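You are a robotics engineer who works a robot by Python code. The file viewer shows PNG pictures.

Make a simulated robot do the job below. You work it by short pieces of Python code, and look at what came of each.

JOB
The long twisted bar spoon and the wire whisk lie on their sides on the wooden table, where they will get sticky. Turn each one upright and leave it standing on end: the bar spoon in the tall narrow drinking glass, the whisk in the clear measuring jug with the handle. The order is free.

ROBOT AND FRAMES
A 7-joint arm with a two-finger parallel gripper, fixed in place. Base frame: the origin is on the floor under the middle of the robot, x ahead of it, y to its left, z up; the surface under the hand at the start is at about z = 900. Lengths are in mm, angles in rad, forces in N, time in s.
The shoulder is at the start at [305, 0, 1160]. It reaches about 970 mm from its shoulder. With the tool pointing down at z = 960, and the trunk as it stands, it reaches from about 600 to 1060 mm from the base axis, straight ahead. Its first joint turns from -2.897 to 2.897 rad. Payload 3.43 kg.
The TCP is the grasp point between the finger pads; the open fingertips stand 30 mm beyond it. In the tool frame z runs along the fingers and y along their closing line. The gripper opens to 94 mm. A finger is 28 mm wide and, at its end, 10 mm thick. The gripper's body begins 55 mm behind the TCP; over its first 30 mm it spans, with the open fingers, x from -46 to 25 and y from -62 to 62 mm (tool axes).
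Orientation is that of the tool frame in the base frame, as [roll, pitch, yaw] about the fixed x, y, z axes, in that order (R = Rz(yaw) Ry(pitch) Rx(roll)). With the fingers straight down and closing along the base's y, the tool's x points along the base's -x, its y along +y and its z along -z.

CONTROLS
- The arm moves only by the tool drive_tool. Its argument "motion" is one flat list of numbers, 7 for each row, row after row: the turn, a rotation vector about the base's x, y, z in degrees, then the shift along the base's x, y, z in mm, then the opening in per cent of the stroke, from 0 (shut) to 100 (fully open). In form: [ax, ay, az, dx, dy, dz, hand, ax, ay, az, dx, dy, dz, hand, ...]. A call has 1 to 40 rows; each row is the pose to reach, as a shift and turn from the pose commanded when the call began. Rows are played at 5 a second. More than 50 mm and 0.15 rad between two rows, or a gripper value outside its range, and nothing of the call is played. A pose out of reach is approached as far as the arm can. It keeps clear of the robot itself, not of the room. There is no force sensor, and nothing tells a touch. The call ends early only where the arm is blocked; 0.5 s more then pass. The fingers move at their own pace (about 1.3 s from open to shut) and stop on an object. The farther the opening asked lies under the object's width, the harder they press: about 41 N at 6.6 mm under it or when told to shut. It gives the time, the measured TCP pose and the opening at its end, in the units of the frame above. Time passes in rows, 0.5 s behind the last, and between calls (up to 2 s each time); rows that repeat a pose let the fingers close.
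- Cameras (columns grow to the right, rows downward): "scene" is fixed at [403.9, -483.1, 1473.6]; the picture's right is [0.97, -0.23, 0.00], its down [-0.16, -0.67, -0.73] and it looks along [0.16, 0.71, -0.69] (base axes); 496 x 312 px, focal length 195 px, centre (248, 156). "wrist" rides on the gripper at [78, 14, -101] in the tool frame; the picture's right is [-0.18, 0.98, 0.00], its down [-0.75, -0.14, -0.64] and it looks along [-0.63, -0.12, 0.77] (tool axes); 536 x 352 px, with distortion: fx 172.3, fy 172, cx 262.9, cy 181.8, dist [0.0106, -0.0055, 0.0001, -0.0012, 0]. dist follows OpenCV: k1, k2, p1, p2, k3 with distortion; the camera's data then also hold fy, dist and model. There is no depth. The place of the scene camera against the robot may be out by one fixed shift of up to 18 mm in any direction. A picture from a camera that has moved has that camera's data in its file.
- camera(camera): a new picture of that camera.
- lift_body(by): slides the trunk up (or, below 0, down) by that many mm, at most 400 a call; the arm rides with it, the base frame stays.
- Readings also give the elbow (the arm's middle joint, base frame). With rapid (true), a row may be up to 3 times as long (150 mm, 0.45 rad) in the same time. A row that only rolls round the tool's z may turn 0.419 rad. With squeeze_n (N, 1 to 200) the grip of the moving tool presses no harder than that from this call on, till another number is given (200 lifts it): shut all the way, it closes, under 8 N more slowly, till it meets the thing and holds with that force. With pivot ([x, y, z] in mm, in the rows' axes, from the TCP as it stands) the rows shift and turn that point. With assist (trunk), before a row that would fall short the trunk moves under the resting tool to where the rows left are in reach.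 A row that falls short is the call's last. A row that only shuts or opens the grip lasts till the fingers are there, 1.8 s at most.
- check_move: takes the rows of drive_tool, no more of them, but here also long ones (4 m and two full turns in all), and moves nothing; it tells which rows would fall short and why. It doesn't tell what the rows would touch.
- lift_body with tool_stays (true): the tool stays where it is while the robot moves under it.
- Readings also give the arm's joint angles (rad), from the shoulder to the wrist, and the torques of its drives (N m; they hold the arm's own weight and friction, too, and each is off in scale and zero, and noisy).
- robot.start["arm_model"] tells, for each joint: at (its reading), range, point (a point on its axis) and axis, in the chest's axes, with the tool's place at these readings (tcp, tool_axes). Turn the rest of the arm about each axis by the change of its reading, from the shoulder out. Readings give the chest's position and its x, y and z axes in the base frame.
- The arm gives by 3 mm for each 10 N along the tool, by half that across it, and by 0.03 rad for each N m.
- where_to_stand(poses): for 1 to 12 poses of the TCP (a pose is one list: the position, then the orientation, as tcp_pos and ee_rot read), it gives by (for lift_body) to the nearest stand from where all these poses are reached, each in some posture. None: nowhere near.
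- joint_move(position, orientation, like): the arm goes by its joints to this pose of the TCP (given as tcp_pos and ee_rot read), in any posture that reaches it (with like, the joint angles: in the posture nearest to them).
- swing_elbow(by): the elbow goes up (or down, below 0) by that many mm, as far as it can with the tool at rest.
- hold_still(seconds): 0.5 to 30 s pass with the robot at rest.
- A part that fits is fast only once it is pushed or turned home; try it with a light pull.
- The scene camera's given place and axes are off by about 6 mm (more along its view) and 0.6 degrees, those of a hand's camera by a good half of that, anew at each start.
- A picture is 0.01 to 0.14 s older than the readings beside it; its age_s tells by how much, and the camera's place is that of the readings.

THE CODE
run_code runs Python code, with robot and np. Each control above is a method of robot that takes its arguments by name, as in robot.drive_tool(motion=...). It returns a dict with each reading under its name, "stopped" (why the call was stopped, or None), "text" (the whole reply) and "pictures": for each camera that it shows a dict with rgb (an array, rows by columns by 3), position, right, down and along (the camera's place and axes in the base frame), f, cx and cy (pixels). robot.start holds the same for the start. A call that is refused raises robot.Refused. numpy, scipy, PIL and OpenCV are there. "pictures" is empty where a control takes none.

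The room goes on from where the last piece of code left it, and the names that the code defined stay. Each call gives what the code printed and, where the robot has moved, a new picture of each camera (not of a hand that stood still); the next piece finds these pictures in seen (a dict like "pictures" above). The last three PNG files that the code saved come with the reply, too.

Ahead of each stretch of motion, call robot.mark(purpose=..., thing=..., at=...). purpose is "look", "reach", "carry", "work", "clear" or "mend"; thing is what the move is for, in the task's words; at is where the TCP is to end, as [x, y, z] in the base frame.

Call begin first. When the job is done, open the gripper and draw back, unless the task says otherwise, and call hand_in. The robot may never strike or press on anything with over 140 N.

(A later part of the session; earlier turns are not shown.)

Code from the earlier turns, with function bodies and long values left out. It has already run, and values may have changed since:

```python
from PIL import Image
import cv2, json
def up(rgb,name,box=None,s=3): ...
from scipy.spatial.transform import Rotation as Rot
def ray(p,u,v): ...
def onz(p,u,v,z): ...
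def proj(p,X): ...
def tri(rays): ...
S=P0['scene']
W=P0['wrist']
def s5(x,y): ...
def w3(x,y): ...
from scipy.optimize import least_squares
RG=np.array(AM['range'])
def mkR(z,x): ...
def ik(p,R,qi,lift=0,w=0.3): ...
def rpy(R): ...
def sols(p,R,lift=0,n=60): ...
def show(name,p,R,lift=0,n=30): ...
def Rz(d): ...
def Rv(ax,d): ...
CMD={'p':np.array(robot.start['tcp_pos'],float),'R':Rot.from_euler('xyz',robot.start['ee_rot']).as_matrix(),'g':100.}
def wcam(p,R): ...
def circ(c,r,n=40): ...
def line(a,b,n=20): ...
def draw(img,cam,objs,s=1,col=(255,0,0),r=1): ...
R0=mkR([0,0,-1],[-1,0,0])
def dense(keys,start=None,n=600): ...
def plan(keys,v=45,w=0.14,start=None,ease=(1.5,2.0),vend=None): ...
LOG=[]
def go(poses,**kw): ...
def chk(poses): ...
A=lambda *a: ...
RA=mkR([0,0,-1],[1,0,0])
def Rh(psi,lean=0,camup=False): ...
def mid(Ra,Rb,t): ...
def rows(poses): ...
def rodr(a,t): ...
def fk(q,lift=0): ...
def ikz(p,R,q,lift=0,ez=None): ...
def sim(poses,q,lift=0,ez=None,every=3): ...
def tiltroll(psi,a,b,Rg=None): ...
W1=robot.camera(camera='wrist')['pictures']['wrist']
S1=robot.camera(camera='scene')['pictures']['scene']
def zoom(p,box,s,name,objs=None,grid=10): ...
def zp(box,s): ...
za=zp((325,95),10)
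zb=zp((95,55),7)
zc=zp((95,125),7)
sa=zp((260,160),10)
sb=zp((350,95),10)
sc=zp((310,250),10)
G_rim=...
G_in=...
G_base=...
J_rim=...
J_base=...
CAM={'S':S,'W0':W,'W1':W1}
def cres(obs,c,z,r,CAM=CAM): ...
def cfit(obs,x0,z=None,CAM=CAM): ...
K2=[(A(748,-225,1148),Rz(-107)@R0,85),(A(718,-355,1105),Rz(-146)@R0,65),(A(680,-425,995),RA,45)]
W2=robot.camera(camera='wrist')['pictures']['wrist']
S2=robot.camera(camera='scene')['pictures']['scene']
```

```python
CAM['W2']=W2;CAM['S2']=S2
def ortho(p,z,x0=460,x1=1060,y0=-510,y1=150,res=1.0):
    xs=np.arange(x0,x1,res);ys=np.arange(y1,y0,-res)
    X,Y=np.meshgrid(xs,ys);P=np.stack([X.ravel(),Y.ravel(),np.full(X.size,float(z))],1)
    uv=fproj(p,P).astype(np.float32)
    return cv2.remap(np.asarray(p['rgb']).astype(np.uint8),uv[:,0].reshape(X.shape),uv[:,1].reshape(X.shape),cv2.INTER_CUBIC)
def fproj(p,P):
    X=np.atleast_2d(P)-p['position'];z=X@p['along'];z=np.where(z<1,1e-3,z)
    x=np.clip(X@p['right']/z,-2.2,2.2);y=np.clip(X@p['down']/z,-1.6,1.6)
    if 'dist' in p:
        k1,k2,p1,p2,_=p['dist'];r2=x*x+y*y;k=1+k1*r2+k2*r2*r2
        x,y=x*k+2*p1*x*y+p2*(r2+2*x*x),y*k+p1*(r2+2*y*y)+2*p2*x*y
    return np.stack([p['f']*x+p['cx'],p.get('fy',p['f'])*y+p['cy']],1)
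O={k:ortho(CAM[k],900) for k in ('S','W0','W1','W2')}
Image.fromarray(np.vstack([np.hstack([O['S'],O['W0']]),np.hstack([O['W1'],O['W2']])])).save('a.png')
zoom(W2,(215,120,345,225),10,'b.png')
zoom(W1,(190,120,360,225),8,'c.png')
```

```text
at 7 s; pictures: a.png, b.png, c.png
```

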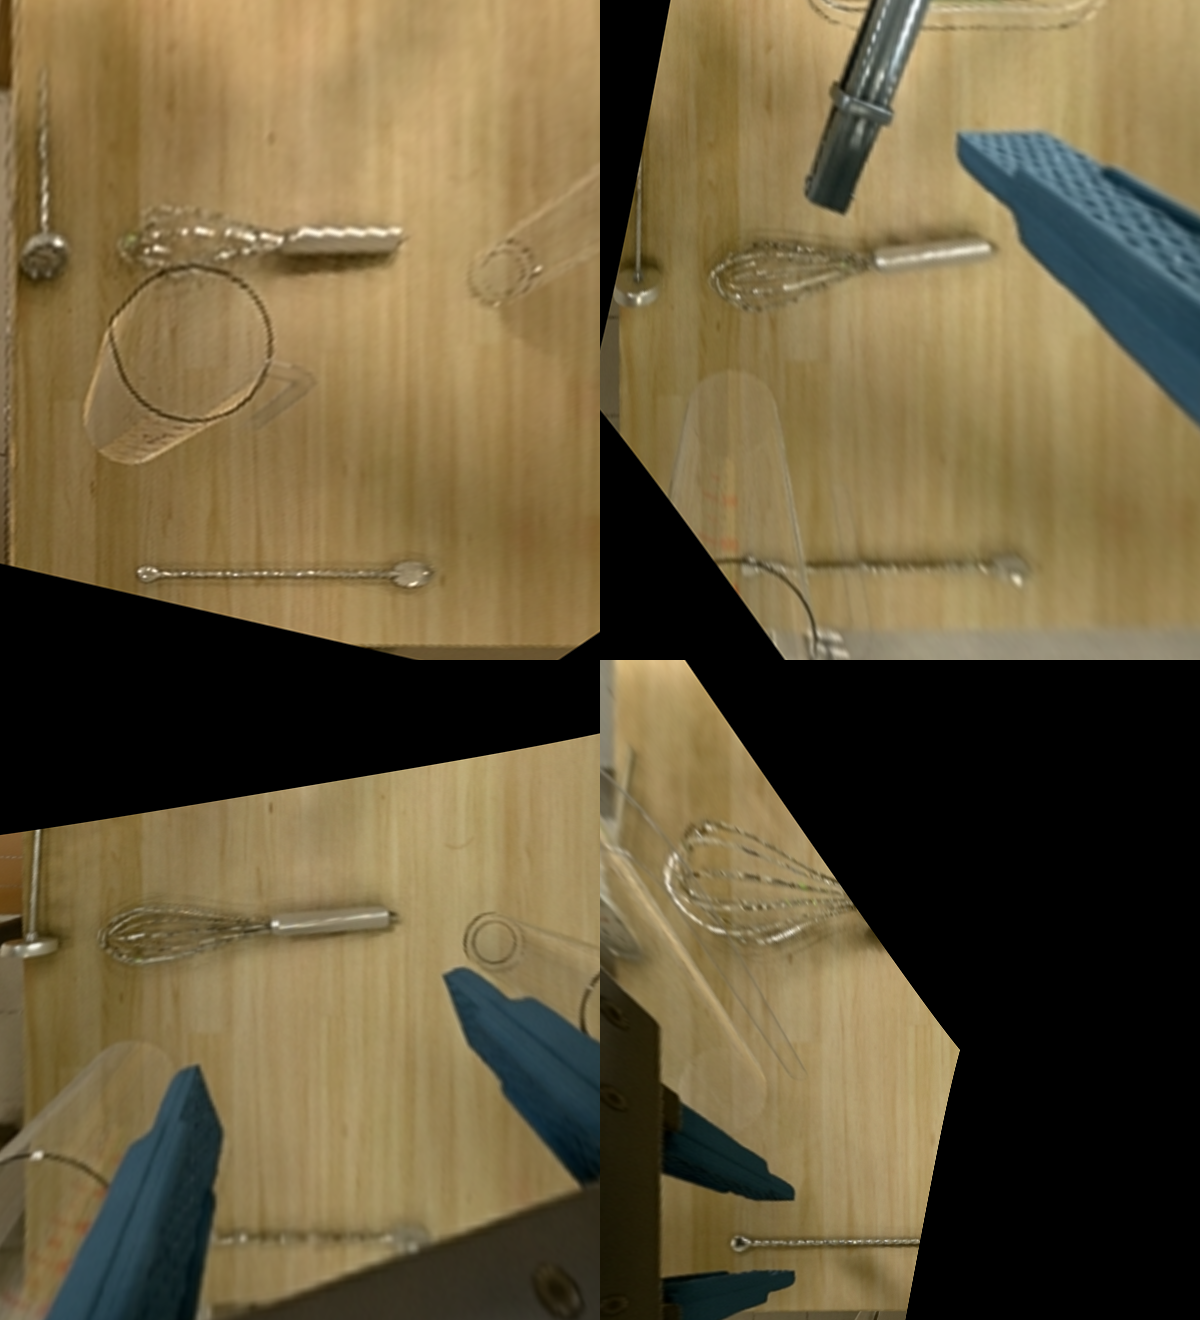

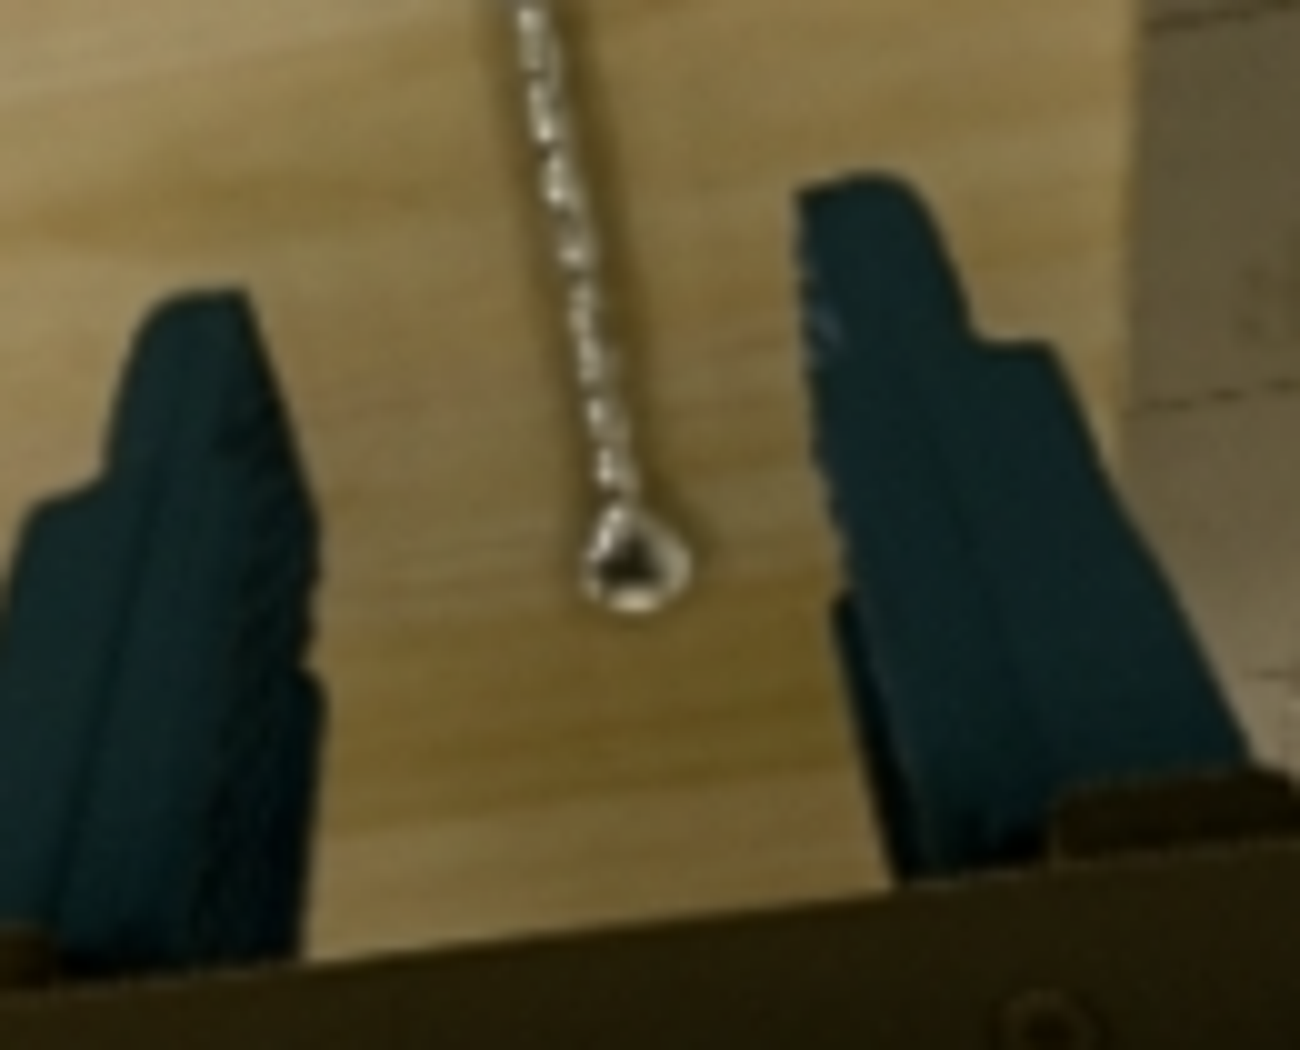

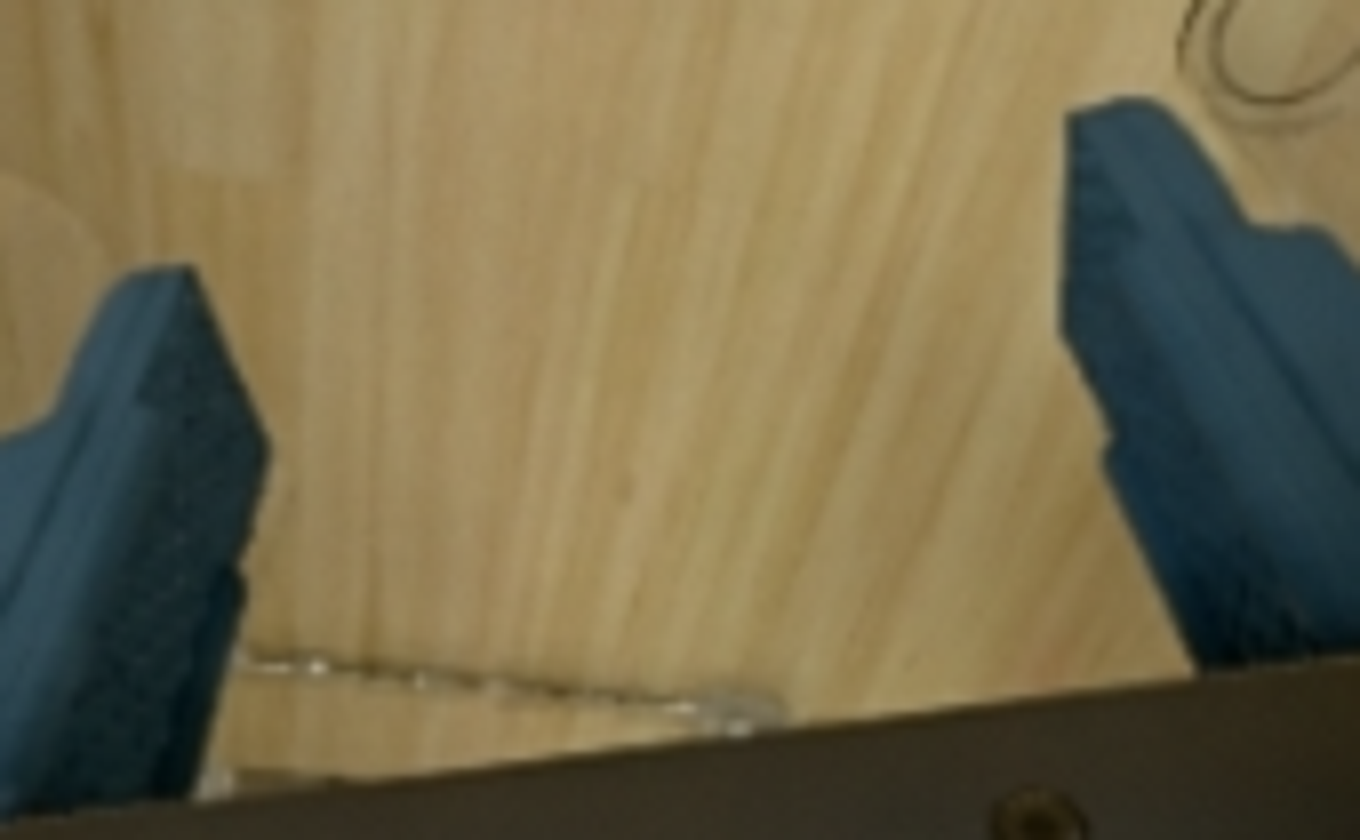

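```python
from scipy.ndimage import gaussian_filter as gf
def corr(p,d):  # d: shift in camera axes (mm), turn in camera axes (deg)
    M=np.stack([p['right'],p['down'],p['along']],1);U,_,Vt=np.linalg.svd(M);M=U@Vt
    q=dict(p);q['position']=np.array(p['position'])+M@d[:3];M2=M@Rot.from_rotvec(np.radians(d[3:6])).as_matrix()
    q['right'],q['down'],q['along']=M2.T;return q
views=['S','W0','W1','W2']
# table-only masks in ortho pixels (x right, y down), 600x660
def pm(polys,holes):
    m=np.zeros((660,600),np.uint8)
    for p in polys: cv2.fillPoly(m,[np.array(p,np.int32)],1)
    for p in holes: cv2.fillPoly(m,[np.array(p,np.int32)],0)
    return m>0
box=lambda a,b,c,d:[(a,b),(c,b),(c,d),(a,d)]
MK={'S':pm([[(75,0),(599,0),(599,620),(400,640),(25,555),(25,295),(75,295)]],[box(105,195,420,290),[(95,280),(280,270),(330,380),(130,480),(70,430)],[(455,240),(599,140),(599,370),(470,330)],box(125,552,445,600)]),
'W0':pm([[(75,45),(340,45),(340,170),(410,270),(599,460),(599,615),(235,615),(195,370),(120,355),(60,470),(30,400),(35,320),(75,320)]],[[(225,30),(320,30),(265,225),(190,215)],box(100,222,410,322),box(120,545,440,600)]),
'W1':pm([[(70,180),(599,90),(599,240),(450,240),(430,320),(490,440),(560,530),(420,560),(235,560),(235,460),(205,390),(150,365),(40,410),(35,315),(70,315)]],[box(88,232,412,318)]),
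'W2':pm([[(200,290),(275,310),(350,395),(312,560),(215,560),(210,510),(175,470),(220,410)],[(205,600),(305,600),(298,640),(205,640)]],[])}
def unpack(x):
    C={'S':corr(S,x[6:12])}
    for i,k in enumerate(['W0','W1','W2']): C[k]=corr(corr(CAM[k],x[0:6]),x[13+6*i:19+6*i])
    return C,x[12]
def bp(im,m):
    g=np.log(im.astype(float).mean(2)+5);w=m.astype(float)
    return (gf(g*w,2.0)/np.maximum(gf(w,2.0),1e-3)-gf(g*w,8)/np.maximum(gf(w,8),1e-3))*w
def matches(C,z):
    B={k:bp(ortho(C[k],z),MK[k]).astype(np.float32) for k in views};out=[]
    h=22;s=10
    for i,a in enumerate(views):
        for b in views[i+1:]:
            m=MK[a]&MK[b]
            for cy in range(h+s,660-h-s,22):
                for cx in range(h+s,600-h-s,22):
                    if m[cy-h:cy+h+1,cx-h:cx+h+1].mean()<0.98: continue
                    t=B[a][cy-h:cy+h+1,cx-h:cx+h+1];I=B[b][cy-h-s:cy+h+s+1,cx-h-s:cx+h+s+1]
                    n=cv2.matchTemplate(I,t,cv2.TM_CCOEFF_NORMED)
                    iy,ix=np.unravel_index(n.argmax(),n.shape)
                    if n.max()<0.75 or ix in(0,2*s): continue
                    fx=(n[iy,ix-1]-n[iy,ix+1])/(2*(n[iy,ix-1]-2*n[iy,ix]+n[iy,ix+1]))
                    sy=1e3;fy=0
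                    if 2<=iy<=2*s-2:
                        drop=n[iy].max()-max(n[max(iy-5,0)].max(),n[min(iy+5,2*s)].max())
                        if drop>0.025:
                            sy=2.0;fy=(n[iy-1,ix]-n[iy+1,ix])/(2*(n[iy-1,ix]-2*n[iy,ix]+n[iy+1,ix]))
                    Pa=A(460+cx,150-cy,z);Pb=A(460+cx+ix+fx-s,150-(cy+iy+fy-s),z)
                    out.append((a,b,fproj(C[a],Pa)[0],fproj(C[b],Pb)[0],sy))
    return out
def nrm(p,uv):
    uv=np.atleast_2d(np.array(uv,float))
    if 'dist' in p:
        K=np.array([[p['f'],0,p['cx']],[0,p['fy'],p['cy']],[0,0,1.]]);xy=cv2.undistortPoints(uv[:,None,:],K,np.array(p['dist'],float))[:,0]
    else: xy=(uv-[p['cx'],p['cy']])/p['f']
    return np.c_[xy,np.ones(len(xy))]
def pl(p,n,z):
    d=n@np.stack([p['right'],p['down'],p['along']]);return p['position']+d*((z-p['position'][2])/d[:,2])[:,None]
zf=zp((215,120),10);zg=zp((190,120),8)
FING=[(A(14,-23.1,30),zf(245,287)),(A(14,23.1,30),zf(795,190)),(A(-14,-23.1,30),zf(320,525)),(A(14,-47.1,30),zg(190,264)),(A(-14,-47.1,30),zg(272,450)),(A(14,47.1,30),zg(1068,115)),(A(-14,47.1,30),zg(1060,328))]
TC=wcam(np.zeros(3),np.eye(3))
for P,uv in FING: print(P,np.array(uv),fproj(TC,P)[0])
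J_rim['W2']=[w3(*a) for a in [(215,857),(260,848),(320,845),(380,851),(412,856)]]
J_base['W2']=[w3(*a) for a in [(500,538),(530,532),(570,540),(605,558)]]
PTS={'knob':{'S':sc(152,497),'W2':zf(636,565),'W0':w3(38,324)},'hend':{'S':sa(808,187),'W0':w3(546,503),'W1':zb(1497,333)},'hstart':{'S':sa(540,237),'W0':w3(473,402),'W1':zb(1092,297)},'bowl':{'S':sc(1066,226),'W0':w3(287,562),'W1':zg(738,710)}}
P_init={'knob':[604,-428,908],'hend':[848,-103,910],'hstart':[735,-110,915],'bowl':[870,-425,903]}
def resid(x,MM,usef=True):
    C,z=unpack(x);r=[x[0:3]/3,x[3:6]/0.35,x[6:9]/10,x[9:12]/0.6,[(z-900)/15]]
    for i in range(3): r+=[x[13+6*i:16+6*i]/0.7,x[16+6*i:19+6*i]/0.12]
    for (a,b),(na,nb,sy) in MM.items():
        d=pl(C[a],na,z)-pl(C[b],nb,z);r+=[d[:,0]/1.5,d[:,1]/(sy*1.5)]
    gx,gy,gz,gr,gb,jx,jy,jz,jr,jb=x[31:41]
    for obs,c,zz,rr,sg in [(G_rim,(gx,gy),gz,gr,1.2),(G_base,(gx,gy),z,gb,2),(J_rim,(jx,jy),jz,jr,2),(J_base,(jx,jy),z,jb,2.5)]:
        for k,p in obs.items():
            X=pl(C[k],nrm(CAM[k],p),zz);r.append((np.hypot(X[:,0]-c[0],X[:,1]-c[1])-rr)/sg)
    for i,(n,o) in enumerate(PTS.items()):
        for k,uv in o.items(): r.append((fproj(C[k],x[41+3*i:44+3*i])[0]-uv)/0.7)
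    if usef:
        T=corr(TC,x[:6])
        for P,uv in FING: r.append((fproj(T,P)[0]-uv)/0.7)
    return np.concatenate([np.ravel(a) for a in r])
x=np.r_[np.zeros(12),900,np.zeros(18),952,-131,1047,31,29,591,-270,1045,56,44,np.ravel(list(P_init.values()))].astype(float)
for it in range(3):
    C,z=unpack(x);M=matches(C,z);MM={}
    for a in views:
        for b in views:
            mm=[m for m in M if m[0]==a and m[1]==b]
            if mm: MM[a,b]=(nrm(CAM[a],[m[2] for m in mm]),nrm(CAM[b],[m[3] for m in mm]),np.array([m[4] for m in mm]))
    print({k:(len(v[2]),int((v[2]<10).sum())) for k,v in MM.items()})
    for usef in (False,True):
        s_=least_squares(resid,x,args=(MM,usef),loss='soft_l1',x_scale='jac');x=s_.x
        sd=np.sqrt(np.diag(np.linalg.inv(s_.jac.T@s_.jac)))
        print(usef,'wrist',x[:6],'scene',x[6:12],'z %.1f +- %.1f'%(x[12],sd[12]),'rms',np.sqrt(np.mean(s_.fun**2)))
        print('  glass',x[31:36],sd[31:34],'jug',x[36:41],'pts',x[41:].reshape(-1,3).round(1).tolist())
print(x[13:31].reshape(3,6)); print(s_.fun[-14:])
XB=x.copy()
```

```text
[ 14.  -23.1  30. ] [239.05 148.25] [232.94 145.24]
[14.  23.1 30. ] [294.05 138.55] [287.86 135.79]
[-14.  -23.1  30. ] [246.55 172.05] [241.66 171.56]
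[ 14.  -47.1  30. ] [213.31 152.56] [205.91 149.86]
[-14.  -47.1  30. ] [223.56 175.81] [217.39 175.27]
[14.  47.1 30. ] [323.06 133.94] [318.08 130.55]
[-14.   47.1  30. ] [322.06 160.56] [317.48 159.94]
{('S', 'W0'): (129, 20), ('S', 'W1'): (80, 29), ('S', 'W2'): (8, 0), ('W0', 'W1'): (82, 0), ('W0', 'W2'): (3, 0)}
False wrist [-4.72 -2.69 -3.49 -0.14 -0.22  0.1 ] scene [ 0.17  6.18  0.   -0.09 -0.34 -0.12] z 897.3 +- 4.8 rms 0.23687523679032418
  glass [ 948.68 -130.25 1045.28   31.25   28.18] [2.   1.96 4.7 ] jug [ 584.86 -272.99 1044.46   56.95   43.68] pts [[602.2, -428.1, 899.4], [841.2, -102.5, 905.2], [726.9, -108.7, 913.0], [862.8, -427.2, 901.1]]
True wrist [-4.41 -1.62 -3.76 -0.13 -0.28  0.15] scene [-0.16  5.51 -0.61 -0.08 -0.3  -0.05] z 898.2 +- 1.5 rms 0.26782778110806255
  glass [ 948.58 -130.88 1046.21   31.23   28.16] [1.35 1.23 1.4 ] jug [ 584.72 -273.1  1045.39   56.93   43.64] pts [[601.8, -428.1, 900.4], [841.2, -103.0, 906.1], [727.0, -109.0, 914.0], [862.4, -427.6, 902.0]]
{('S', 'W0'): (129, 64), ('S', 'W1'): (79, 31), ('S', 'W2'): (16, 13), ('W0', 'W1'): (82, 24), ('W0', 'W2'): (24, 9), ('W1', 'W2'): (22, 17)}
False wrist [-4.55 -3.03 -3.81 -0.15 -0.24  0.09] scene [-0.29  5.97 -0.76 -0.13 -0.34 -0.1 ] z 896.4 +- 5.0 rms 0.24721688209699522
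  glass [ 949.4  -130.06 1044.52   31.34   28.48] [1.87 1.63 4.94] jug [ 584.51 -273.17 1044.31   57.08   43.62] pts [[602.0, -428.4, 898.9], [841.3, -102.4, 904.6], [726.9, -108.6, 912.5], [863.1, -427.8, 900.5]]
True wrist [-4.31 -1.61 -3.88 -0.13 -0.32  0.16] scene [-0.75  5.37 -0.98 -0.1  -0.27 -0.02] z 897.6 +- 1.3 rms 0.27454654055946703
  glass [ 949.02 -130.96 1045.65   31.29   28.42] [1.21 1.05 1.3 ] jug [ 584.3  -273.2  1045.37   57.     43.57] pts [[601.4, -428.2, 900.2], [841.2, -103.0, 905.8], [726.8, -109.0, 913.7], [862.2, -428.1, 901.7]]
{('S', 'W0'): (129, 68), ('S', 'W1'): (79, 33), ('S', 'W2'): (16, 14), ('W0', 'W1'): (82, 27), ('W0', 'W2'): (24, 11), ('W1', 'W2'): (22, 18)}
False wrist [-4.49 -3.21 -3.99 -0.17 -0.23  0.08] scene [-0.39  5.79 -0.77 -0.14 -0.33 -0.11] z 896.4 +- 5.2 rms 0.2469400234386883
  glass [ 949.57 -129.86 1044.5    31.35   28.49] [1.86 1.62 5.09] jug [ 584.54 -273.08 1044.31   57.08   43.62] pts [[602.1, -428.5, 898.8], [841.4, -102.2, 904.6], [726.9, -108.4, 912.5], [863.3, -427.7, 900.5]]
True wrist [-4.31 -1.65 -3.92 -0.15 -0.32  0.17] scene [-0.89  5.21 -0.79 -0.11 -0.25 -0.01] z 897.7 +- 1.3 rms 0.27462799352856127
  glass [ 949.04 -130.9  1045.7    31.29   28.41] [1.21 1.05 1.3 ] jug [ 584.3  -273.08 1045.41   56.99   43.55] pts [[601.4, -428.2, 900.2], [841.2, -103.0, 905.9], [726.8, -108.9, 913.8], [862.1, -428.0, 901.8]]
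[[-0.32  0.03  0.1  -0.01 -0.04  0.04]
 [-0.08 -0.39 -0.36  0.02  0.02 -0.04]
 [ 0.1  -0.09 -0.13  0.03 -0.02  0.03]]
[ 0.79 -0.71 -1.17 -0.19  1.46  1.52 -0.09 -0.36  0.41  1.38 -0.38 -0.99 -0.3   1.49]
at 7 s; pictures: none, as the robot has not moved
```

```python
C,ZT=unpack(XB)
def cw(p): return corr(p,XB[:6])
def cs(p): return corr(p,XB[6:12])
g=np.asarray(W2['rgb']).astype(float)
sat=(g[...,0]-g[...,2])/(g.sum(2)+1)
pts=[]
for v in range(4,165,4):
    u0=245.5+(277-245.5)*v/170
    us=np.arange(int(u0)-7,int(u0)+9);w=sat[v-2:v+3,us].mean(0);w=np.clip(np.median(np.r_[w[:2],w[-2:]])-w,0,None);w[w<0.3*w.max()]=0
    pts.append(((us*w).sum()/w.sum(),v,(w/w.max()).sum()))
pts=np.array(pts)
for zz in (901,904):
    X=pl(C['W2'],nrm(W2,pts[:,:2]),zz);k=np.polyfit(X[:,0]-672,X[:,1],1);print(zz,k,np.degrees(k[0]),X[0],X[-1])
print(pts[::5])
for n,a in [('tip',sc(1140,220)),('knob end',sc(108,497)),('neck',sc(990,243)),('bowl l',sc(1050,168)),('bowl r',sc(1085,283))]: print(n,onz(C['S'],*a,902))
o=ortho(C['W2'],ZT,570,800,-470,-385,0.2);o2=ortho(C['S'],ZT+4,570,910,-470,-385,0.25)
Image.fromarray(o).save('a.png');Image.fromarray(o2).save('b.png')
```

```text
901 [   0.01 -427.32] 0.2951781884945733 [ 781.57 -426.83  901.  ] [ 624.42 -427.67  901.  ]
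904 [   0.01 -427.46] 0.2951781884941733 [ 781.25 -426.98  904.  ] [ 626.49 -427.8   904.  ]
[[245.51   4.     4.54]
 [249.35  24.     4.35]
 [252.93  44.     3.38]
 [256.48  64.     3.19]
 [260.15  84.     3.4 ]
 [263.69 104.     2.93]
 [268.27 124.     3.08]
 [272.06 144.     3.42]
 [275.51 164.     3.19]]
tip [ 881.34 -431.34  902.  ]
knob end [ 591.38 -425.53  902.  ]
neck [ 839.13 -427.12  902.  ]
bowl l [ 868.73 -415.83  902.  ]
bowl r [ 855.41 -440.13  902.  ]
at 7 s; pictures: a.png, b.png
```

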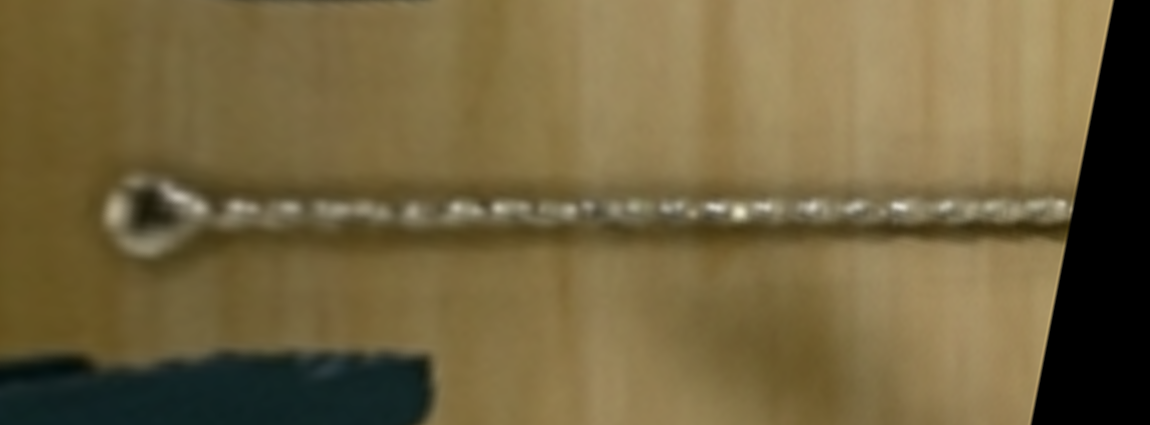

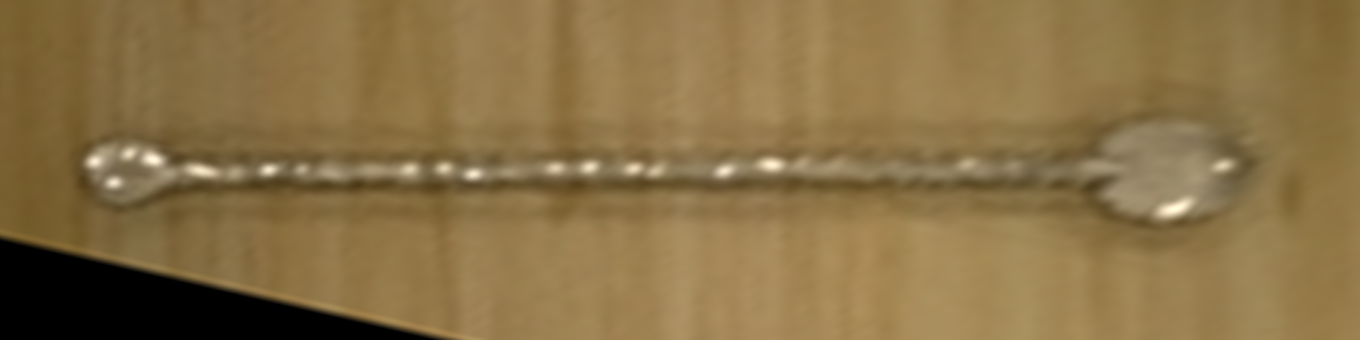

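```python
robot.mark(purpose="reach",thing="bar spoon",at=[672,-427.5,928])
RG1=Rz(0.4)@RA
r=go(plan([(A(674.5,-426.6,928.0),RG1,26)],v=22,ease=(1,3)))
W3=robot.camera(camera='wrist')['pictures']['wrist']
zoom(W3,(190,60,350,230),7,'a.png');print(W3['position'])
```

```text
time: 9.2
tcp_pos: [675.4, -427.2, 929.9]
ee_rot: [-3.141, 0.002, 0.005]
finger_gap: 23.8
joint angles: [1.639, 1.609, -1.669, 1.689, -1.545, 1.471, 0.044]
joint torques: [3.37, 20.26, 4.43, -0.57, 0.2, 0.05, -0.13]
elbow: [315.8, -402.1, 1171.6]
joints allow a turn about the tool's z of: [2.967, -2.967]
trunk travel left (down, up): [-275.0, 215.0]
chest position: [307.1, -0.0, 1158.5]
chest axes: [[1.0, 0.0, -0.0013], [0.0, 1.0, 0.0009], [0.0013, -0.0009, 1.0]]
err [ 0.9 -0.6  1.9] [ 0.03  0.11 -0.11] stopped None rows 6
[ 752.2 -441.4 1030.4]
at 9 s; pictures: scene, wrist, a.png
```

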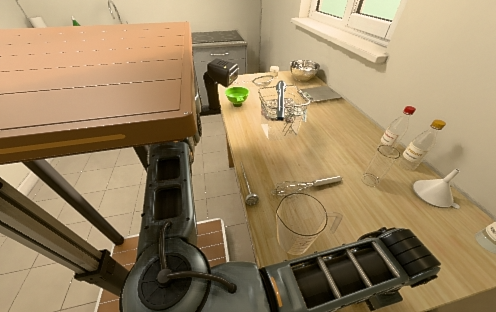

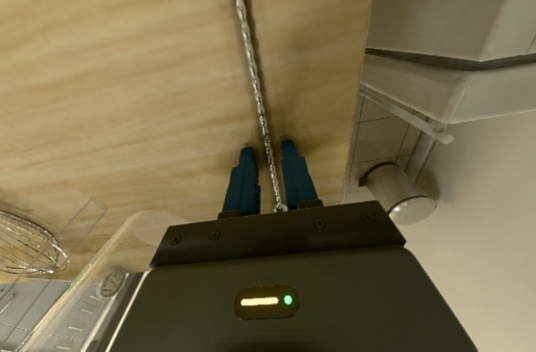

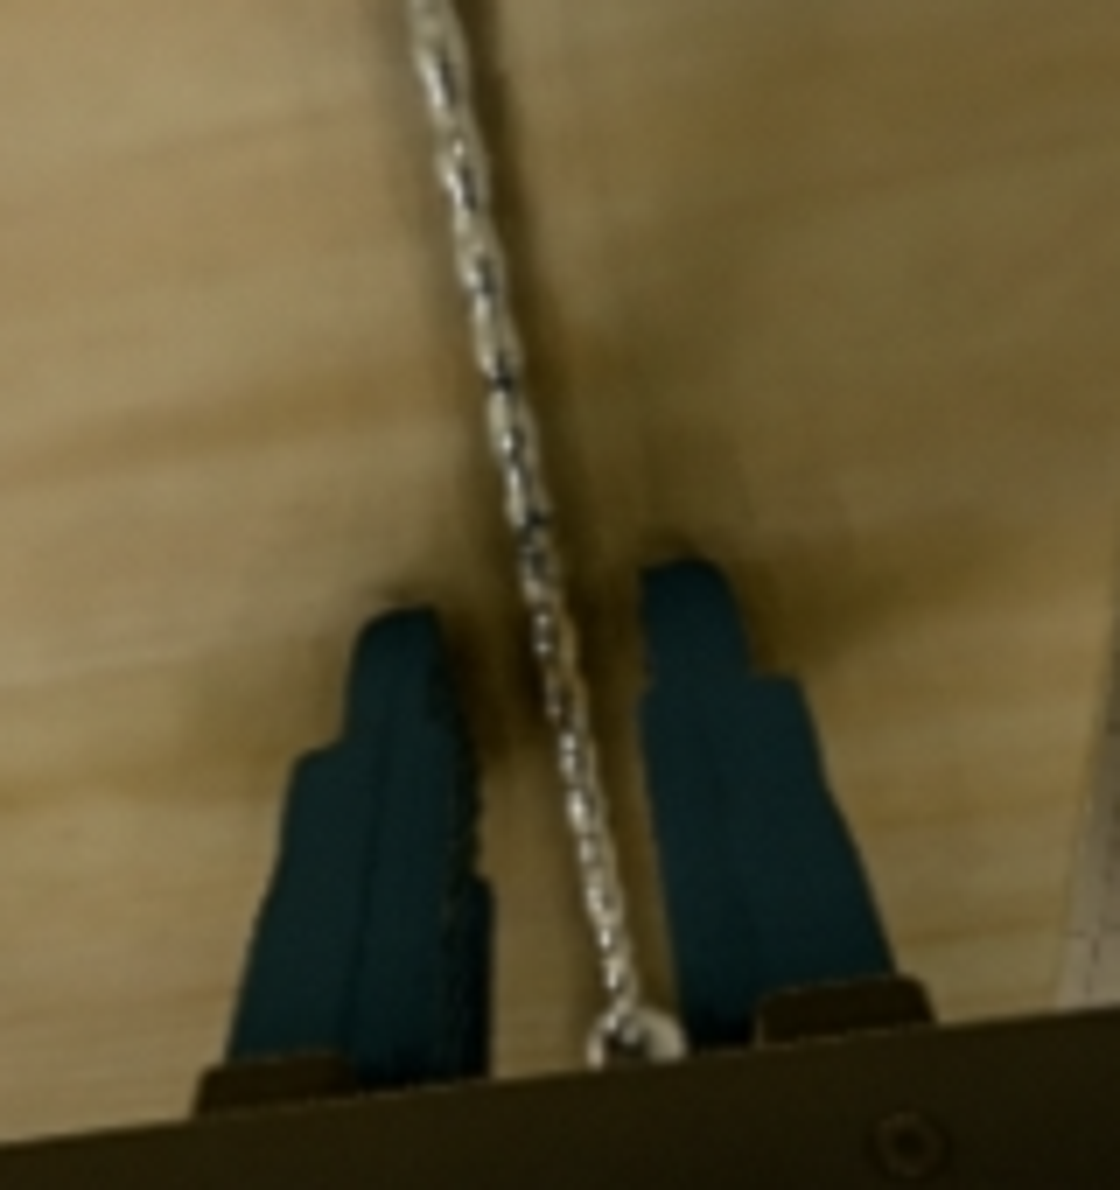

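```python
W3=robot.camera(camera='wrist')['pictures']['wrist'];print(W3['position'])
c2,c3=cw(W2),cw(W3)
print('cam in tool',corr(TC,XB[:6])['position'],'cam z',c3['position'])
def tex(p,z,dx=0,dy=0):
    o=ortho(p,z,670+dx,790+dx-1e-6,-490+dy+1e-6,-290+dy,0.5).astype(float).mean(2);g=np.log(o+5)
    return gf(g,1.5)-gf(g,8)
m=np.ones((400,240),bool);m[245:305]=False;m[:12]=m[-12:]=False;m[:,:12]=m[:,-25:]=False;m[220:335,:70]=False;m[:60,:90]=False
for z in np.arange(893,904,1.0):
    a=tex(c2,z);best=(-1,)
    for dx in np.arange(-3,3.1,0.5):
        b=tex(c3,z,dx);n=np.corrcoef(a[m],b[m])[0,1];best=max(best,(n,dx))
    print(z,np.round(best,4), round(np.corrcoef(a[m],tex(c3,z)[m])[0,1],4))
Image.fromarray(np.hstack([ortho(c2,898,570,790,-500,-290,0.33),ortho(c3,898,570,790,-500,-290,0.33)])).save('a.png')
zh=zp((190,60),7)
print(tri([ray(c2,*zf(636,565)),ray(c3,*zh(636,1052))]))
```

```text
[ 752.2 -441.4 1030.4]
cam in tool [  82.11   10.56 -103.07] cam z [ 756.7  -437.84 1032.33]
893.0 [-0.04  3.  ] -0.1157
894.0 [-0.04  3.  ] -0.1142
895.0 [-0.04  3.  ] -0.1127
896.0 [-0.04  3.  ] -0.1113
897.0 [-0.04  3.  ] -0.1099
898.0 [-0.04  3.  ] -0.1086
899.0 [-0.04  3.  ] -0.1075
900.0 [-0.04  3.  ] -0.1062
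901.0 [-0.04  3.  ] -0.1053
902.0 [-0.04  3.  ] -0.1043
903.0 [-0.04  3.  ] -0.1034
(array([ 603.95, -428.73,  902.99]), [0.36191149787868604, 0.361911497878621])
at 9 s; pictures: a.png
```

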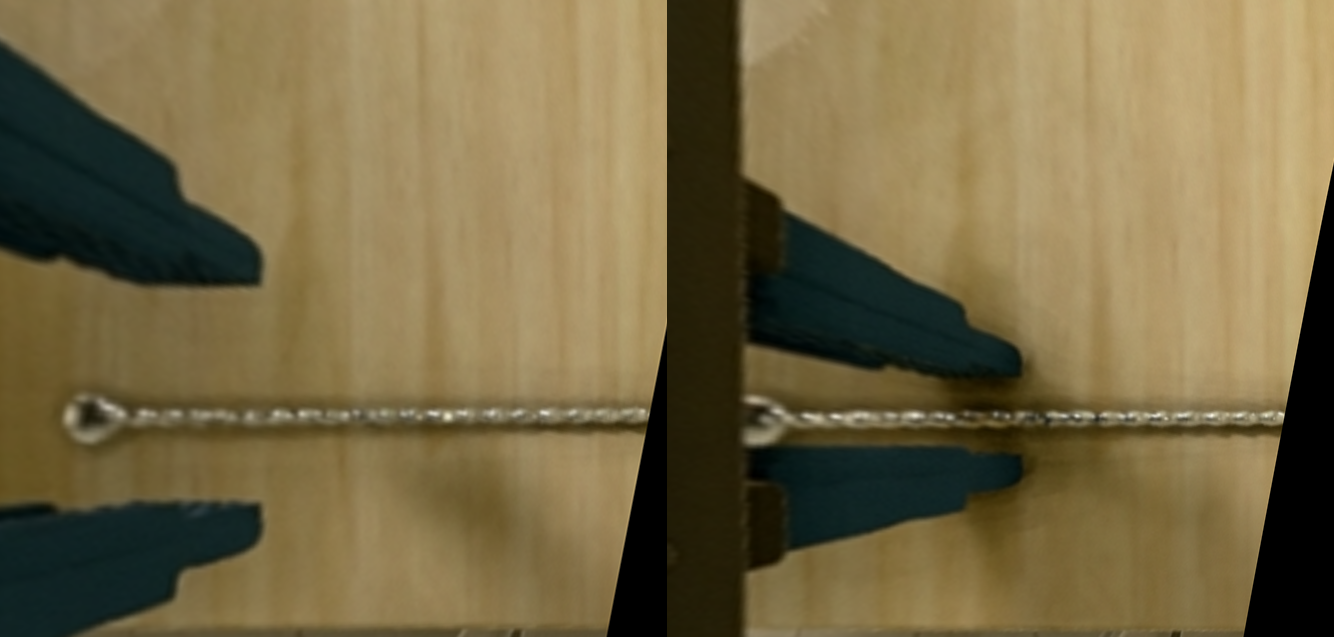

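```python
def tex(p,z,dx=0):
    o=ortho(p,z,640+dx,775+dx-1e-6,-400+1e-6,-280,0.5).astype(float).mean(2);g=np.log(o+5)
    return (gf(g,(8,1.2))-gf(g,8))[20:-20,:]
m=np.ones((200,270),bool);m[:,:20]=m[:,-20:]=False;m[130:,:60]=False
for z in np.arange(892,905,1.0):
    a=tex(c2,z);best=(-1,)
    for dx in np.arange(-3,3.1,0.25):
        b=tex(c3,z,dx);n=np.corrcoef(a[m],b[m])[0,1];best=max(best,(n,dx))
    print(z,'%.4f %.2f'%best, round(np.corrcoef(a[m],tex(c3,z)[m])[0,1],4))
# fingertip corners against the camera: height at which their spacing equals the gap
for cam,uvs,gap,tz in [(cw(W1),[zg(190,264),zg(1068,115)],94.2,1166.4),(c2,[zf(245,287),zf(795,190)],46.2,995.1),(c3,[zh(436,606),zh(640,573)],23.8,929.4)]:
    X=pl(cam,nrm(W,uvs),tz-30);print(gap,np.linalg.norm(X[0]-X[1]),X.mean(0))
```

```text
892.0 0.9607 -0.75 0.8836
893.0 0.9669 -0.75 0.9065
894.0 0.9742 -0.50 0.9264
895.0 0.9776 -0.50 0.942
896.0 0.9763 -0.50 0.9537
897.0 0.9759 -0.25 0.9613
898.0 0.9726 -0.25 0.9644
899.0 0.9658 -0.25 0.964
900.0 0.9615 0.00 0.9615
901.0 0.9572 0.00 0.9572
902.0 0.9500 0.00 0.95
903.0 0.9420 0.25 0.9389
904.0 0.9328 0.25 0.9232
94.2 94.55007615427932 [ 749.64  -87.73 1136.4 ]
46.2 47.59895834789711 [ 690.9  -425.58  965.1 ]
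23.8 25.164198976763583 [ 687.19 -427.39  899.4 ]
at 9 s; pictures: none, as the robot has not moved
```

```python
p=CMD['p']+[0,-0.4,-2.7]
r=go([(p,RG1,22),(p,RG1,0)])
W4=robot.camera(camera='wrist')['pictures']['wrist']
zoom(W4,(190,0,350,230),5,'a.png');print(W4['position'])
```

```text
time: 10.1
tcp_pos: [673.8, -428.4, 929.5]
ee_rot: [3.141, -0.002, 0.003]
finger_gap: 3.0
joint angles: [1.641, 1.609, -1.669, 1.688, -1.545, 1.47, 0.042]
joint torques: [1.87, 17.99, 3.97, -0.99, 0.19, -0.47, -0.14]
elbow: [315.8, -402.1, 1171.6]
joints allow a turn about the tool's z of: [2.967, -2.967]
trunk travel left (down, up): [-275.0, 215.0]
chest position: [306.8, 0.1, 1158.6]
chest axes: [[1.0, 0.0, -0.0011], [0.0, 1.0, 0.0008], [0.0011, -0.0008, 1.0]]
err [-0.7 -1.4  4.2] [-0.03 -0.11 -0.23] stopped None rows 2
[ 751.2 -442.2 1031.4]
at 10 s; pictures: scene, wrist, a.png
```

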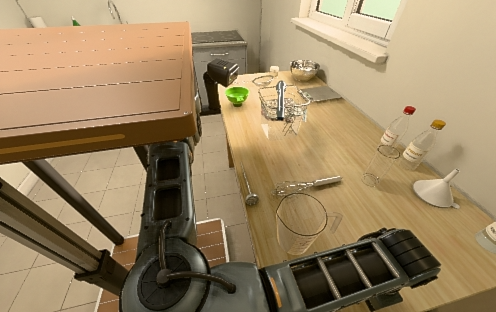

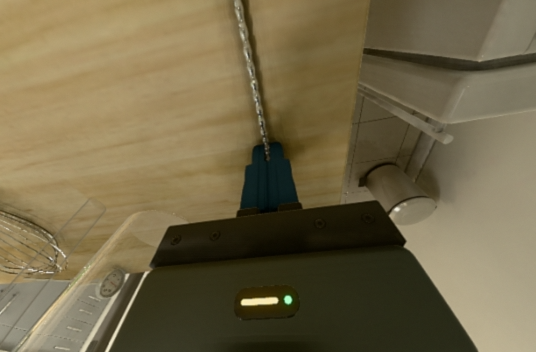

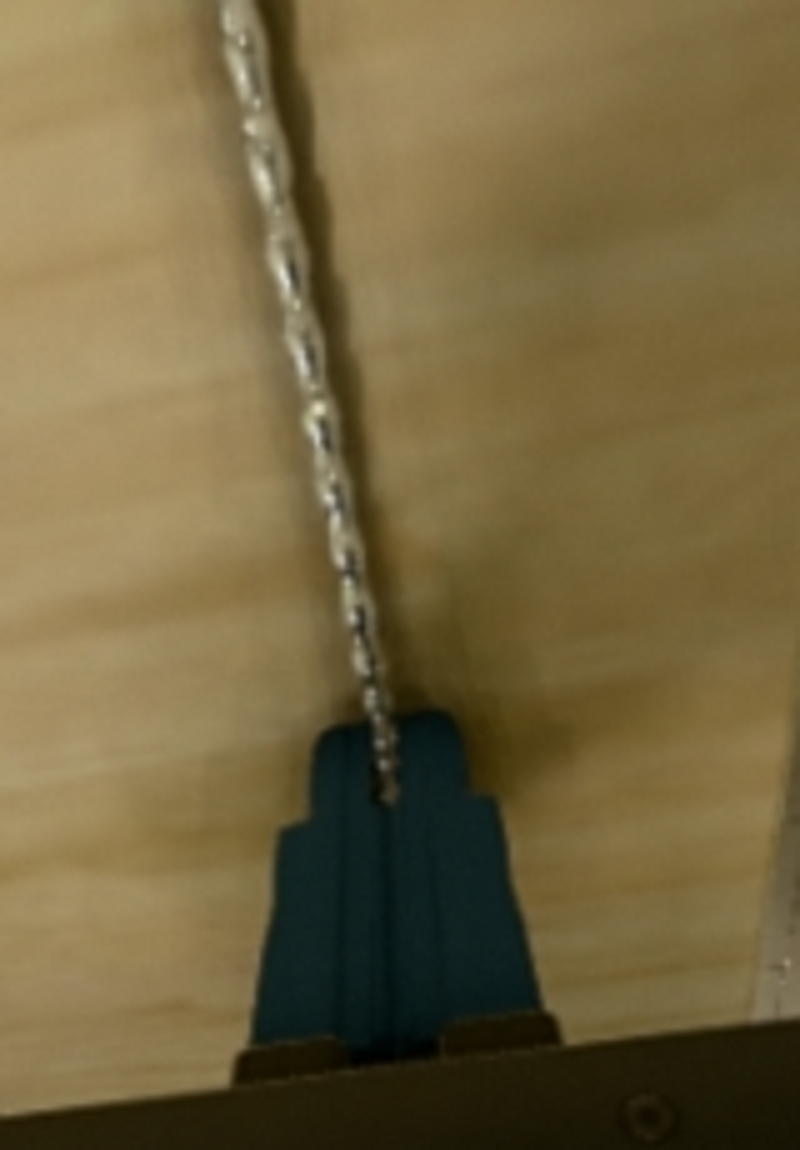

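```python
def rodline(p,v0=4,v1=130):
    g=np.asarray(p['rgb']).astype(float);sat=(g[...,0]-g[...,2])/(g.sum(2)+1);pts=[]
    for v in range(v0,v1,3):
        u0=238+(265.5-238)*v/140
        us=np.arange(int(u0)-8,int(u0)+10);w=sat[v-2:v+3,us].mean(0);w=np.clip(np.median(np.r_[w[:2],w[-2:]])-w,0,None);w[w<0.4*w.max()]=0
        pts.append(((us*w).sum()/w.sum(),v))
    return np.array(pts)
TCc=corr(TC,XB[:6])
X=pl(TCc,nrm(W,rodline(W4)),27.0);k=np.polyfit(X[:,0],X[:,1],1);print('rod in tool',k,np.degrees(k[0]),'y at 208',np.polyval(k,208))
# refit with the table at 899.5
def resid2(x,MM): return np.r_[resid(x,MM,True),(x[12]-899.5)/0.3]
s_=least_squares(resid2,XB,args=(MM,),loss='soft_l1',x_scale='jac');XB=s_.x;C,ZT=unpack(XB)
print(XB[:13],XB[31:41],XB[41:].reshape(-1,3))
gx,gy,gz,gr,gb=XB[31:36]
ob=[circ([gx,gy,gz],gr,30),circ([gx,gy,ZT],gb,30)]
def zoomc(p,box,s,objs=None):
    zoom(p,box,s,'t.png',objs);a=np.array(Image.open('t.png')).astype(float);return a
def st(a): 
    lo,hi=np.percentile(a,1),np.percentile(a,99.5);return np.clip((a-lo)/(hi-lo)*255,0,255)
Sav=dict(C['S']);Sav['rgb']=np.mean([np.asarray(p['rgb'],float) for p in (S,S1,S2,seen['scene'])],0)
a=np.hstack([st(zoomc(Sav,(355,160,390,195),16)),zoomc(Sav,(355,160,390,195),16,ob+[circ([gx,gy,ZT+12],26,30)])])
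b=np.hstack([st(zoomc(C['W1'],(333,105,373,145),14)),zoomc(C['W1'],(333,105,373,145),14,ob+[circ([gx,gy,ZT+12],26,30)])])
Image.fromarray(np.vstack([a,b]).astype(np.uint8)).save('a.png')
import os;os.remove('t.png')
```

```text
rod in tool [ 0.   -0.59] 0.1567495479688256 y at 208 -0.023295202424806094
[ -4.43  -1.42  -4.69  -0.16  -0.3    0.09   0.01   4.25  -1.19  -0.12  -0.32  -0.07 899.41] [ 948.61 -130.41 1047.11   31.24   28.41  584.65 -272.98 1046.78   56.91   43.5 ] [[ 601.9  -427.86  901.89]
 [ 840.86 -102.74  907.51]
 [ 726.71 -108.86  915.35]
 [ 862.22 -427.33  903.58]]
at 10 s; pictures: a.png
```

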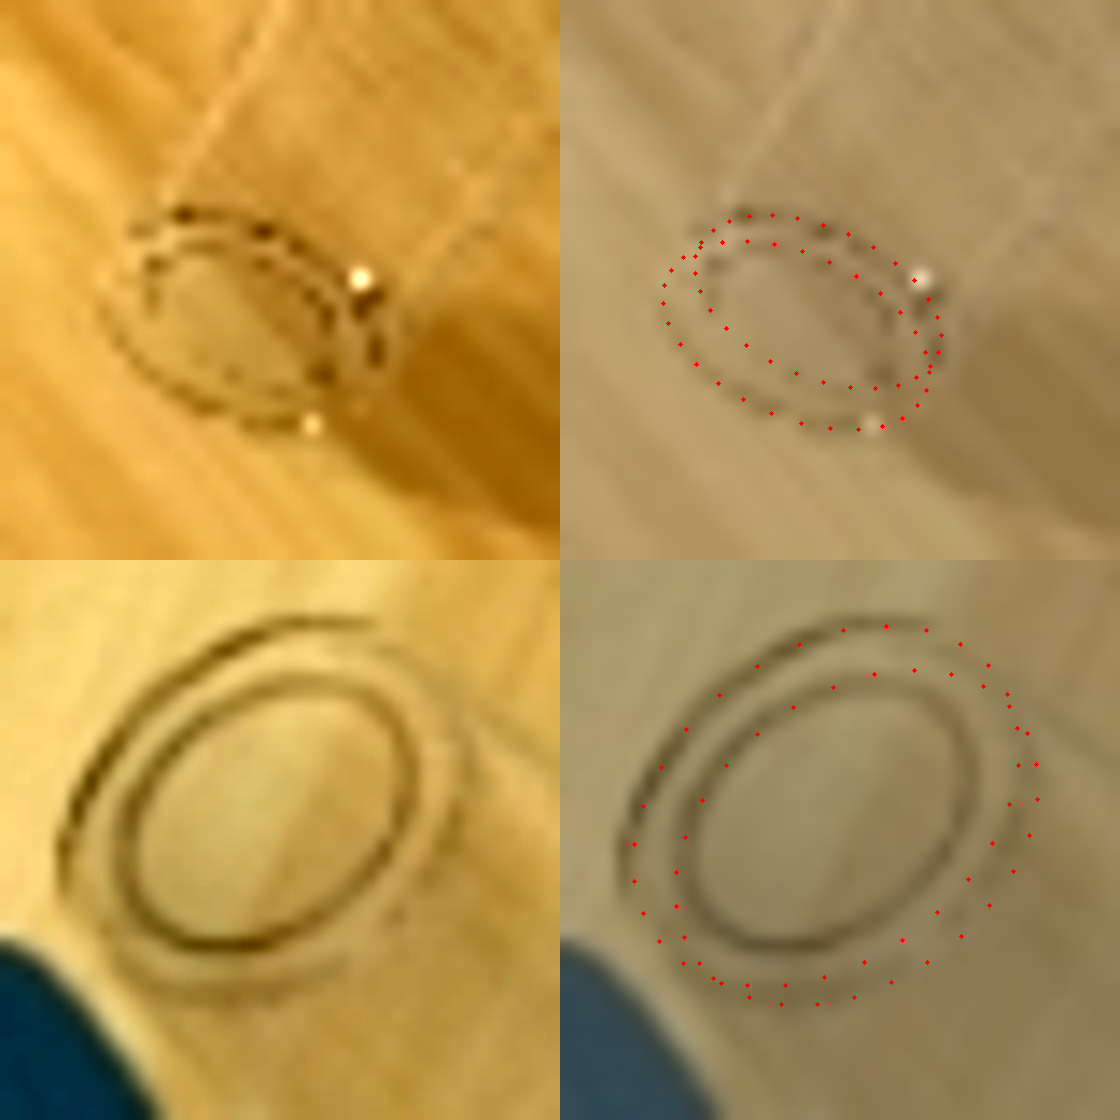

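```python
qn=np.array(LOG[-1]['joint angles'])
def swivel(pts):
    s,e,w=pts[1],pts[3],pts[5];n=(w-s)/np.linalg.norm(w-s);u=A(0,0,1)-n*n[2];u/=np.linalg.norm(u);d=e-s;d-=n*(d@n)
    return np.degrees(np.arctan2(d@u,d@np.cross(n,u)))
for r_ in [robot.start]+LOG: print(swivel(fk(np.array(r_['joint angles']))[2]))
def iks(p,R,q,sw,lift=0):
    s=fk(q,lift)[2][1];w=p-205*R[:,2];D=np.linalg.norm(w-s);n=(w-s)/D;u=A(0,0,1)-n*n[2];u/=np.linalg.norm(u)
    a=(405**2+D*D-359**2)/(2*D);h=np.sqrt(405**2-a*a)
    return ikz(p,R,q,lift,s[2]+a*n[2]+h*u[2]*np.sin(np.radians(sw)))
def segd(a,b,c,d):
    t=np.linspace(0,1,60)[:,None];P=a+(b-a)*t;u=np.clip((P-c)@(d-c)/((d-c)@(d-c)),0,1)[:,None]
    return np.linalg.norm(P-(c+(d-c)*u),axis=1).min()
def vis(X,pts,p,R):
    o=C['S']['position']
    return min(segd(o,X,pts[1],pts[3])-50,segd(o,X,pts[3],pts[5])-45,segd(o,X,pts[3],pts[3]+1)-72,segd(o,X,pts[5],p-80*R[:,2])-50)
def sim2(poses,q,tipT,sw=6,lift=0,every=1):
    for i,(p,R,g) in enumerate(poses):
        q=iks(p,R,q,sw,lift);pts=fk(q,lift)[2];tip=p+R@tipT
        if i%every==0 or i==len(poses)-1: print(i,p.round(),q,'m %.2f'%np.min(np.minimum(q-RG[:,0],RG[:,1]-q)),'el',pts[3].round(),'wr',pts[5].round(),'tip',tip.round(),'vis %.0f'%vis(tip,pts,p,R))
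    return q
TIP=A(208,0,26)
psi=55;RB=Rh(psi)
GL=A(948.6,-130.4,0)
pTop=GL+[0,0,1075]-RB@TIP
K3=[(A(678,-427,990),RG1,0),(A(735,-365,1105),Rv([0,1,0],14)@tiltroll(80,12,8),0),(A(850,-240,1235),tiltroll(psi+18,52,(180-psi)*.55),0),(pTop,RB,0)]
P3=plan(K3);q=sim2(P3,qn,TIP)
```

```text
-10.99447339005606
-0.12624164361415482
5.37216680321462
5.471789525538554
5.472745470370754
0 [ 675. -427.  940.] [ 1.64  1.63 -1.66  1.68 -1.52  1.47  0.03] m 0.53 el [ 318. -402. 1177.] wr [ 675. -427. 1145.] tip [ 883. -426.  914.] vis -24
1 [ 677. -427.  980.] [ 1.64  1.68 -1.61  1.68 -1.47  1.52  0.03] m 0.49 el [ 319. -401. 1200.] wr [ 677. -427. 1185.] tip [ 885. -426.  954.] vis -25
2 [ 686. -420. 1022.] [ 1.6   1.73 -1.57  1.63 -1.39  1.6   0.04] m 0.41 el [ 334. -397. 1222.] wr [ 693. -424. 1227.] tip [ 893. -421.  990.] vis -25
3 [ 704. -401. 1058.] [ 1.51  1.77 -1.54  1.54 -1.29  1.72  0.1 ] m 0.29 el [ 369. -390. 1238.] wr [ 727. -417. 1261.] tip [ 907. -410. 1008.] vis -22
4 [ 724. -377. 1089.] [ 1.41  1.8  -1.52  1.42 -1.18  1.83  0.17] m 0.17 el [ 406. -379. 1251.] wr [ 762. -410. 1288.] tip [ 922. -395. 1022.] vis -15
5 [ 745. -354. 1119.] [ 1.34  1.83 -1.51  1.33 -1.07  1.88  0.27] m 0.13 el [ 432. -369. 1262.] wr [ 785. -406. 1313.] tip [ 938. -385. 1043.] vis -4
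6 [ 761. -336. 1142.] [ 1.3   1.85 -1.51  1.25 -0.96  1.89  0.39] m 0.12 el [ 446. -361. 1270.] wr [ 798. -406. 1331.] tip [ 949. -383. 1060.] vis 8
7 [ 775. -322. 1159.] [ 1.28  1.86 -1.51  1.2  -0.87  1.88  0.5 ] m 0.13 el [ 456. -356. 1276.] wr [ 805. -408. 1343.] tip [ 954. -385. 1071.] vis 15
8 [ 787. -308. 1174.] [ 1.26  1.87 -1.51  1.17 -0.78  1.85  0.62] m 0.15 el [ 461. -352. 1280.] wr [ 808. -410. 1351.] tip [ 957. -386. 1079.] vis 17
9 [ 798. -296. 1187.] [ 1.25  1.88 -1.5   1.15 -0.71  1.81  0.74] m 0.20 el [ 463. -350. 1282.] wr [ 809. -410. 1357.] tip [ 957. -387. 1084.] vis 19
10 [ 810. -284. 1199.] [ 1.25  1.88 -1.5   1.15 -0.63  1.75  0.86] m 0.26 el [ 462. -350. 1284.] wr [ 808. -410. 1361.] tip [ 955. -386. 1088.] vis 19
11 [ 821. -271. 1210.] [ 1.26  1.89 -1.5   1.17 -0.57  1.68  0.98] m 0.28 el [ 460. -350. 1286.] wr [ 806. -408. 1363.] tip [ 952. -381. 1090.] vis 19
12 [ 833. -258. 1221.] [ 1.27  1.89 -1.49  1.19 -0.51  1.59  1.09] m 0.28 el [ 457. -351. 1286.] wr [ 804. -403. 1363.] tip [ 950. -373. 1090.] vis 17
13 [ 846. -244. 1232.] [ 1.28  1.89 -1.49  1.22 -0.45  1.49  1.2 ] m 0.28 el [ 454. -352. 1286.] wr [ 803. -397. 1362.] tip [ 949. -359. 1090.] vis 14
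14 [ 861. -229. 1243.] [ 1.28  1.88 -1.49  1.25 -0.39  1.39  1.29] m 0.28 el [ 454. -353. 1285.] wr [ 804. -388. 1358.] tip [ 951. -339. 1089.] vis 9
15 [ 874. -215. 1252.] [ 1.28  1.88 -1.49  1.27 -0.32  1.3   1.38] m 0.29 el [ 454. -354. 1282.] wr [ 806. -381. 1352.] tip [ 951. -315. 1085.] vis 2
16 [ 885. -202. 1260.] [ 1.28  1.87 -1.49  1.3  -0.26  1.21  1.46] m 0.30 el [ 455. -355. 1278.] wr [ 808. -373. 1344.] tip [ 950. -289. 1080.] vis -7
17 [ 896. -191. 1267.] [ 1.27  1.85 -1.49  1.33 -0.2   1.12  1.53] m 0.31 el [ 456. -356. 1274.] wr [ 810. -364. 1334.] tip [ 949. -260. 1076.] vis -17
18 [ 906. -180. 1272.] [ 1.27  1.84 -1.5   1.36 -0.13  1.03  1.59] m 0.32 el [ 457. -357. 1268.] wr [ 812. -355. 1323.] tip [ 947. -230. 1073.] vis -29
19 [ 916. -170. 1277.] [ 1.27  1.83 -1.5   1.4  -0.05  0.93  1.64] m 0.34 el [ 458. -359. 1263.] wr [ 814. -345. 1311.] tip [ 947. -198. 1071.] vis -42
20 [ 925. -161. 1281.] [ 1.27  1.81 -1.51  1.43  0.04  0.84  1.67] m 0.35 el [ 459. -360. 1256.] wr [ 815. -333. 1298.] tip [ 947. -164. 1072.] vis -34
21 [ 932. -154. 1282.] [ 1.27  1.8  -1.52  1.47  0.11  0.76  1.68] m 0.37 el [ 460. -361. 1251.] wr [ 816. -323. 1287.] tip [ 948. -139. 1074.] vis -24
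22 [ 934. -152. 1283.] [ 1.27  1.79 -1.52  1.48  0.14  0.74  1.68] m 0.37 el [ 461. -361. 1249.] wr [ 816. -320. 1283.] tip [ 949. -130. 1075.] vis -20
at 10 s; pictures: none, as the robot has not moved
```

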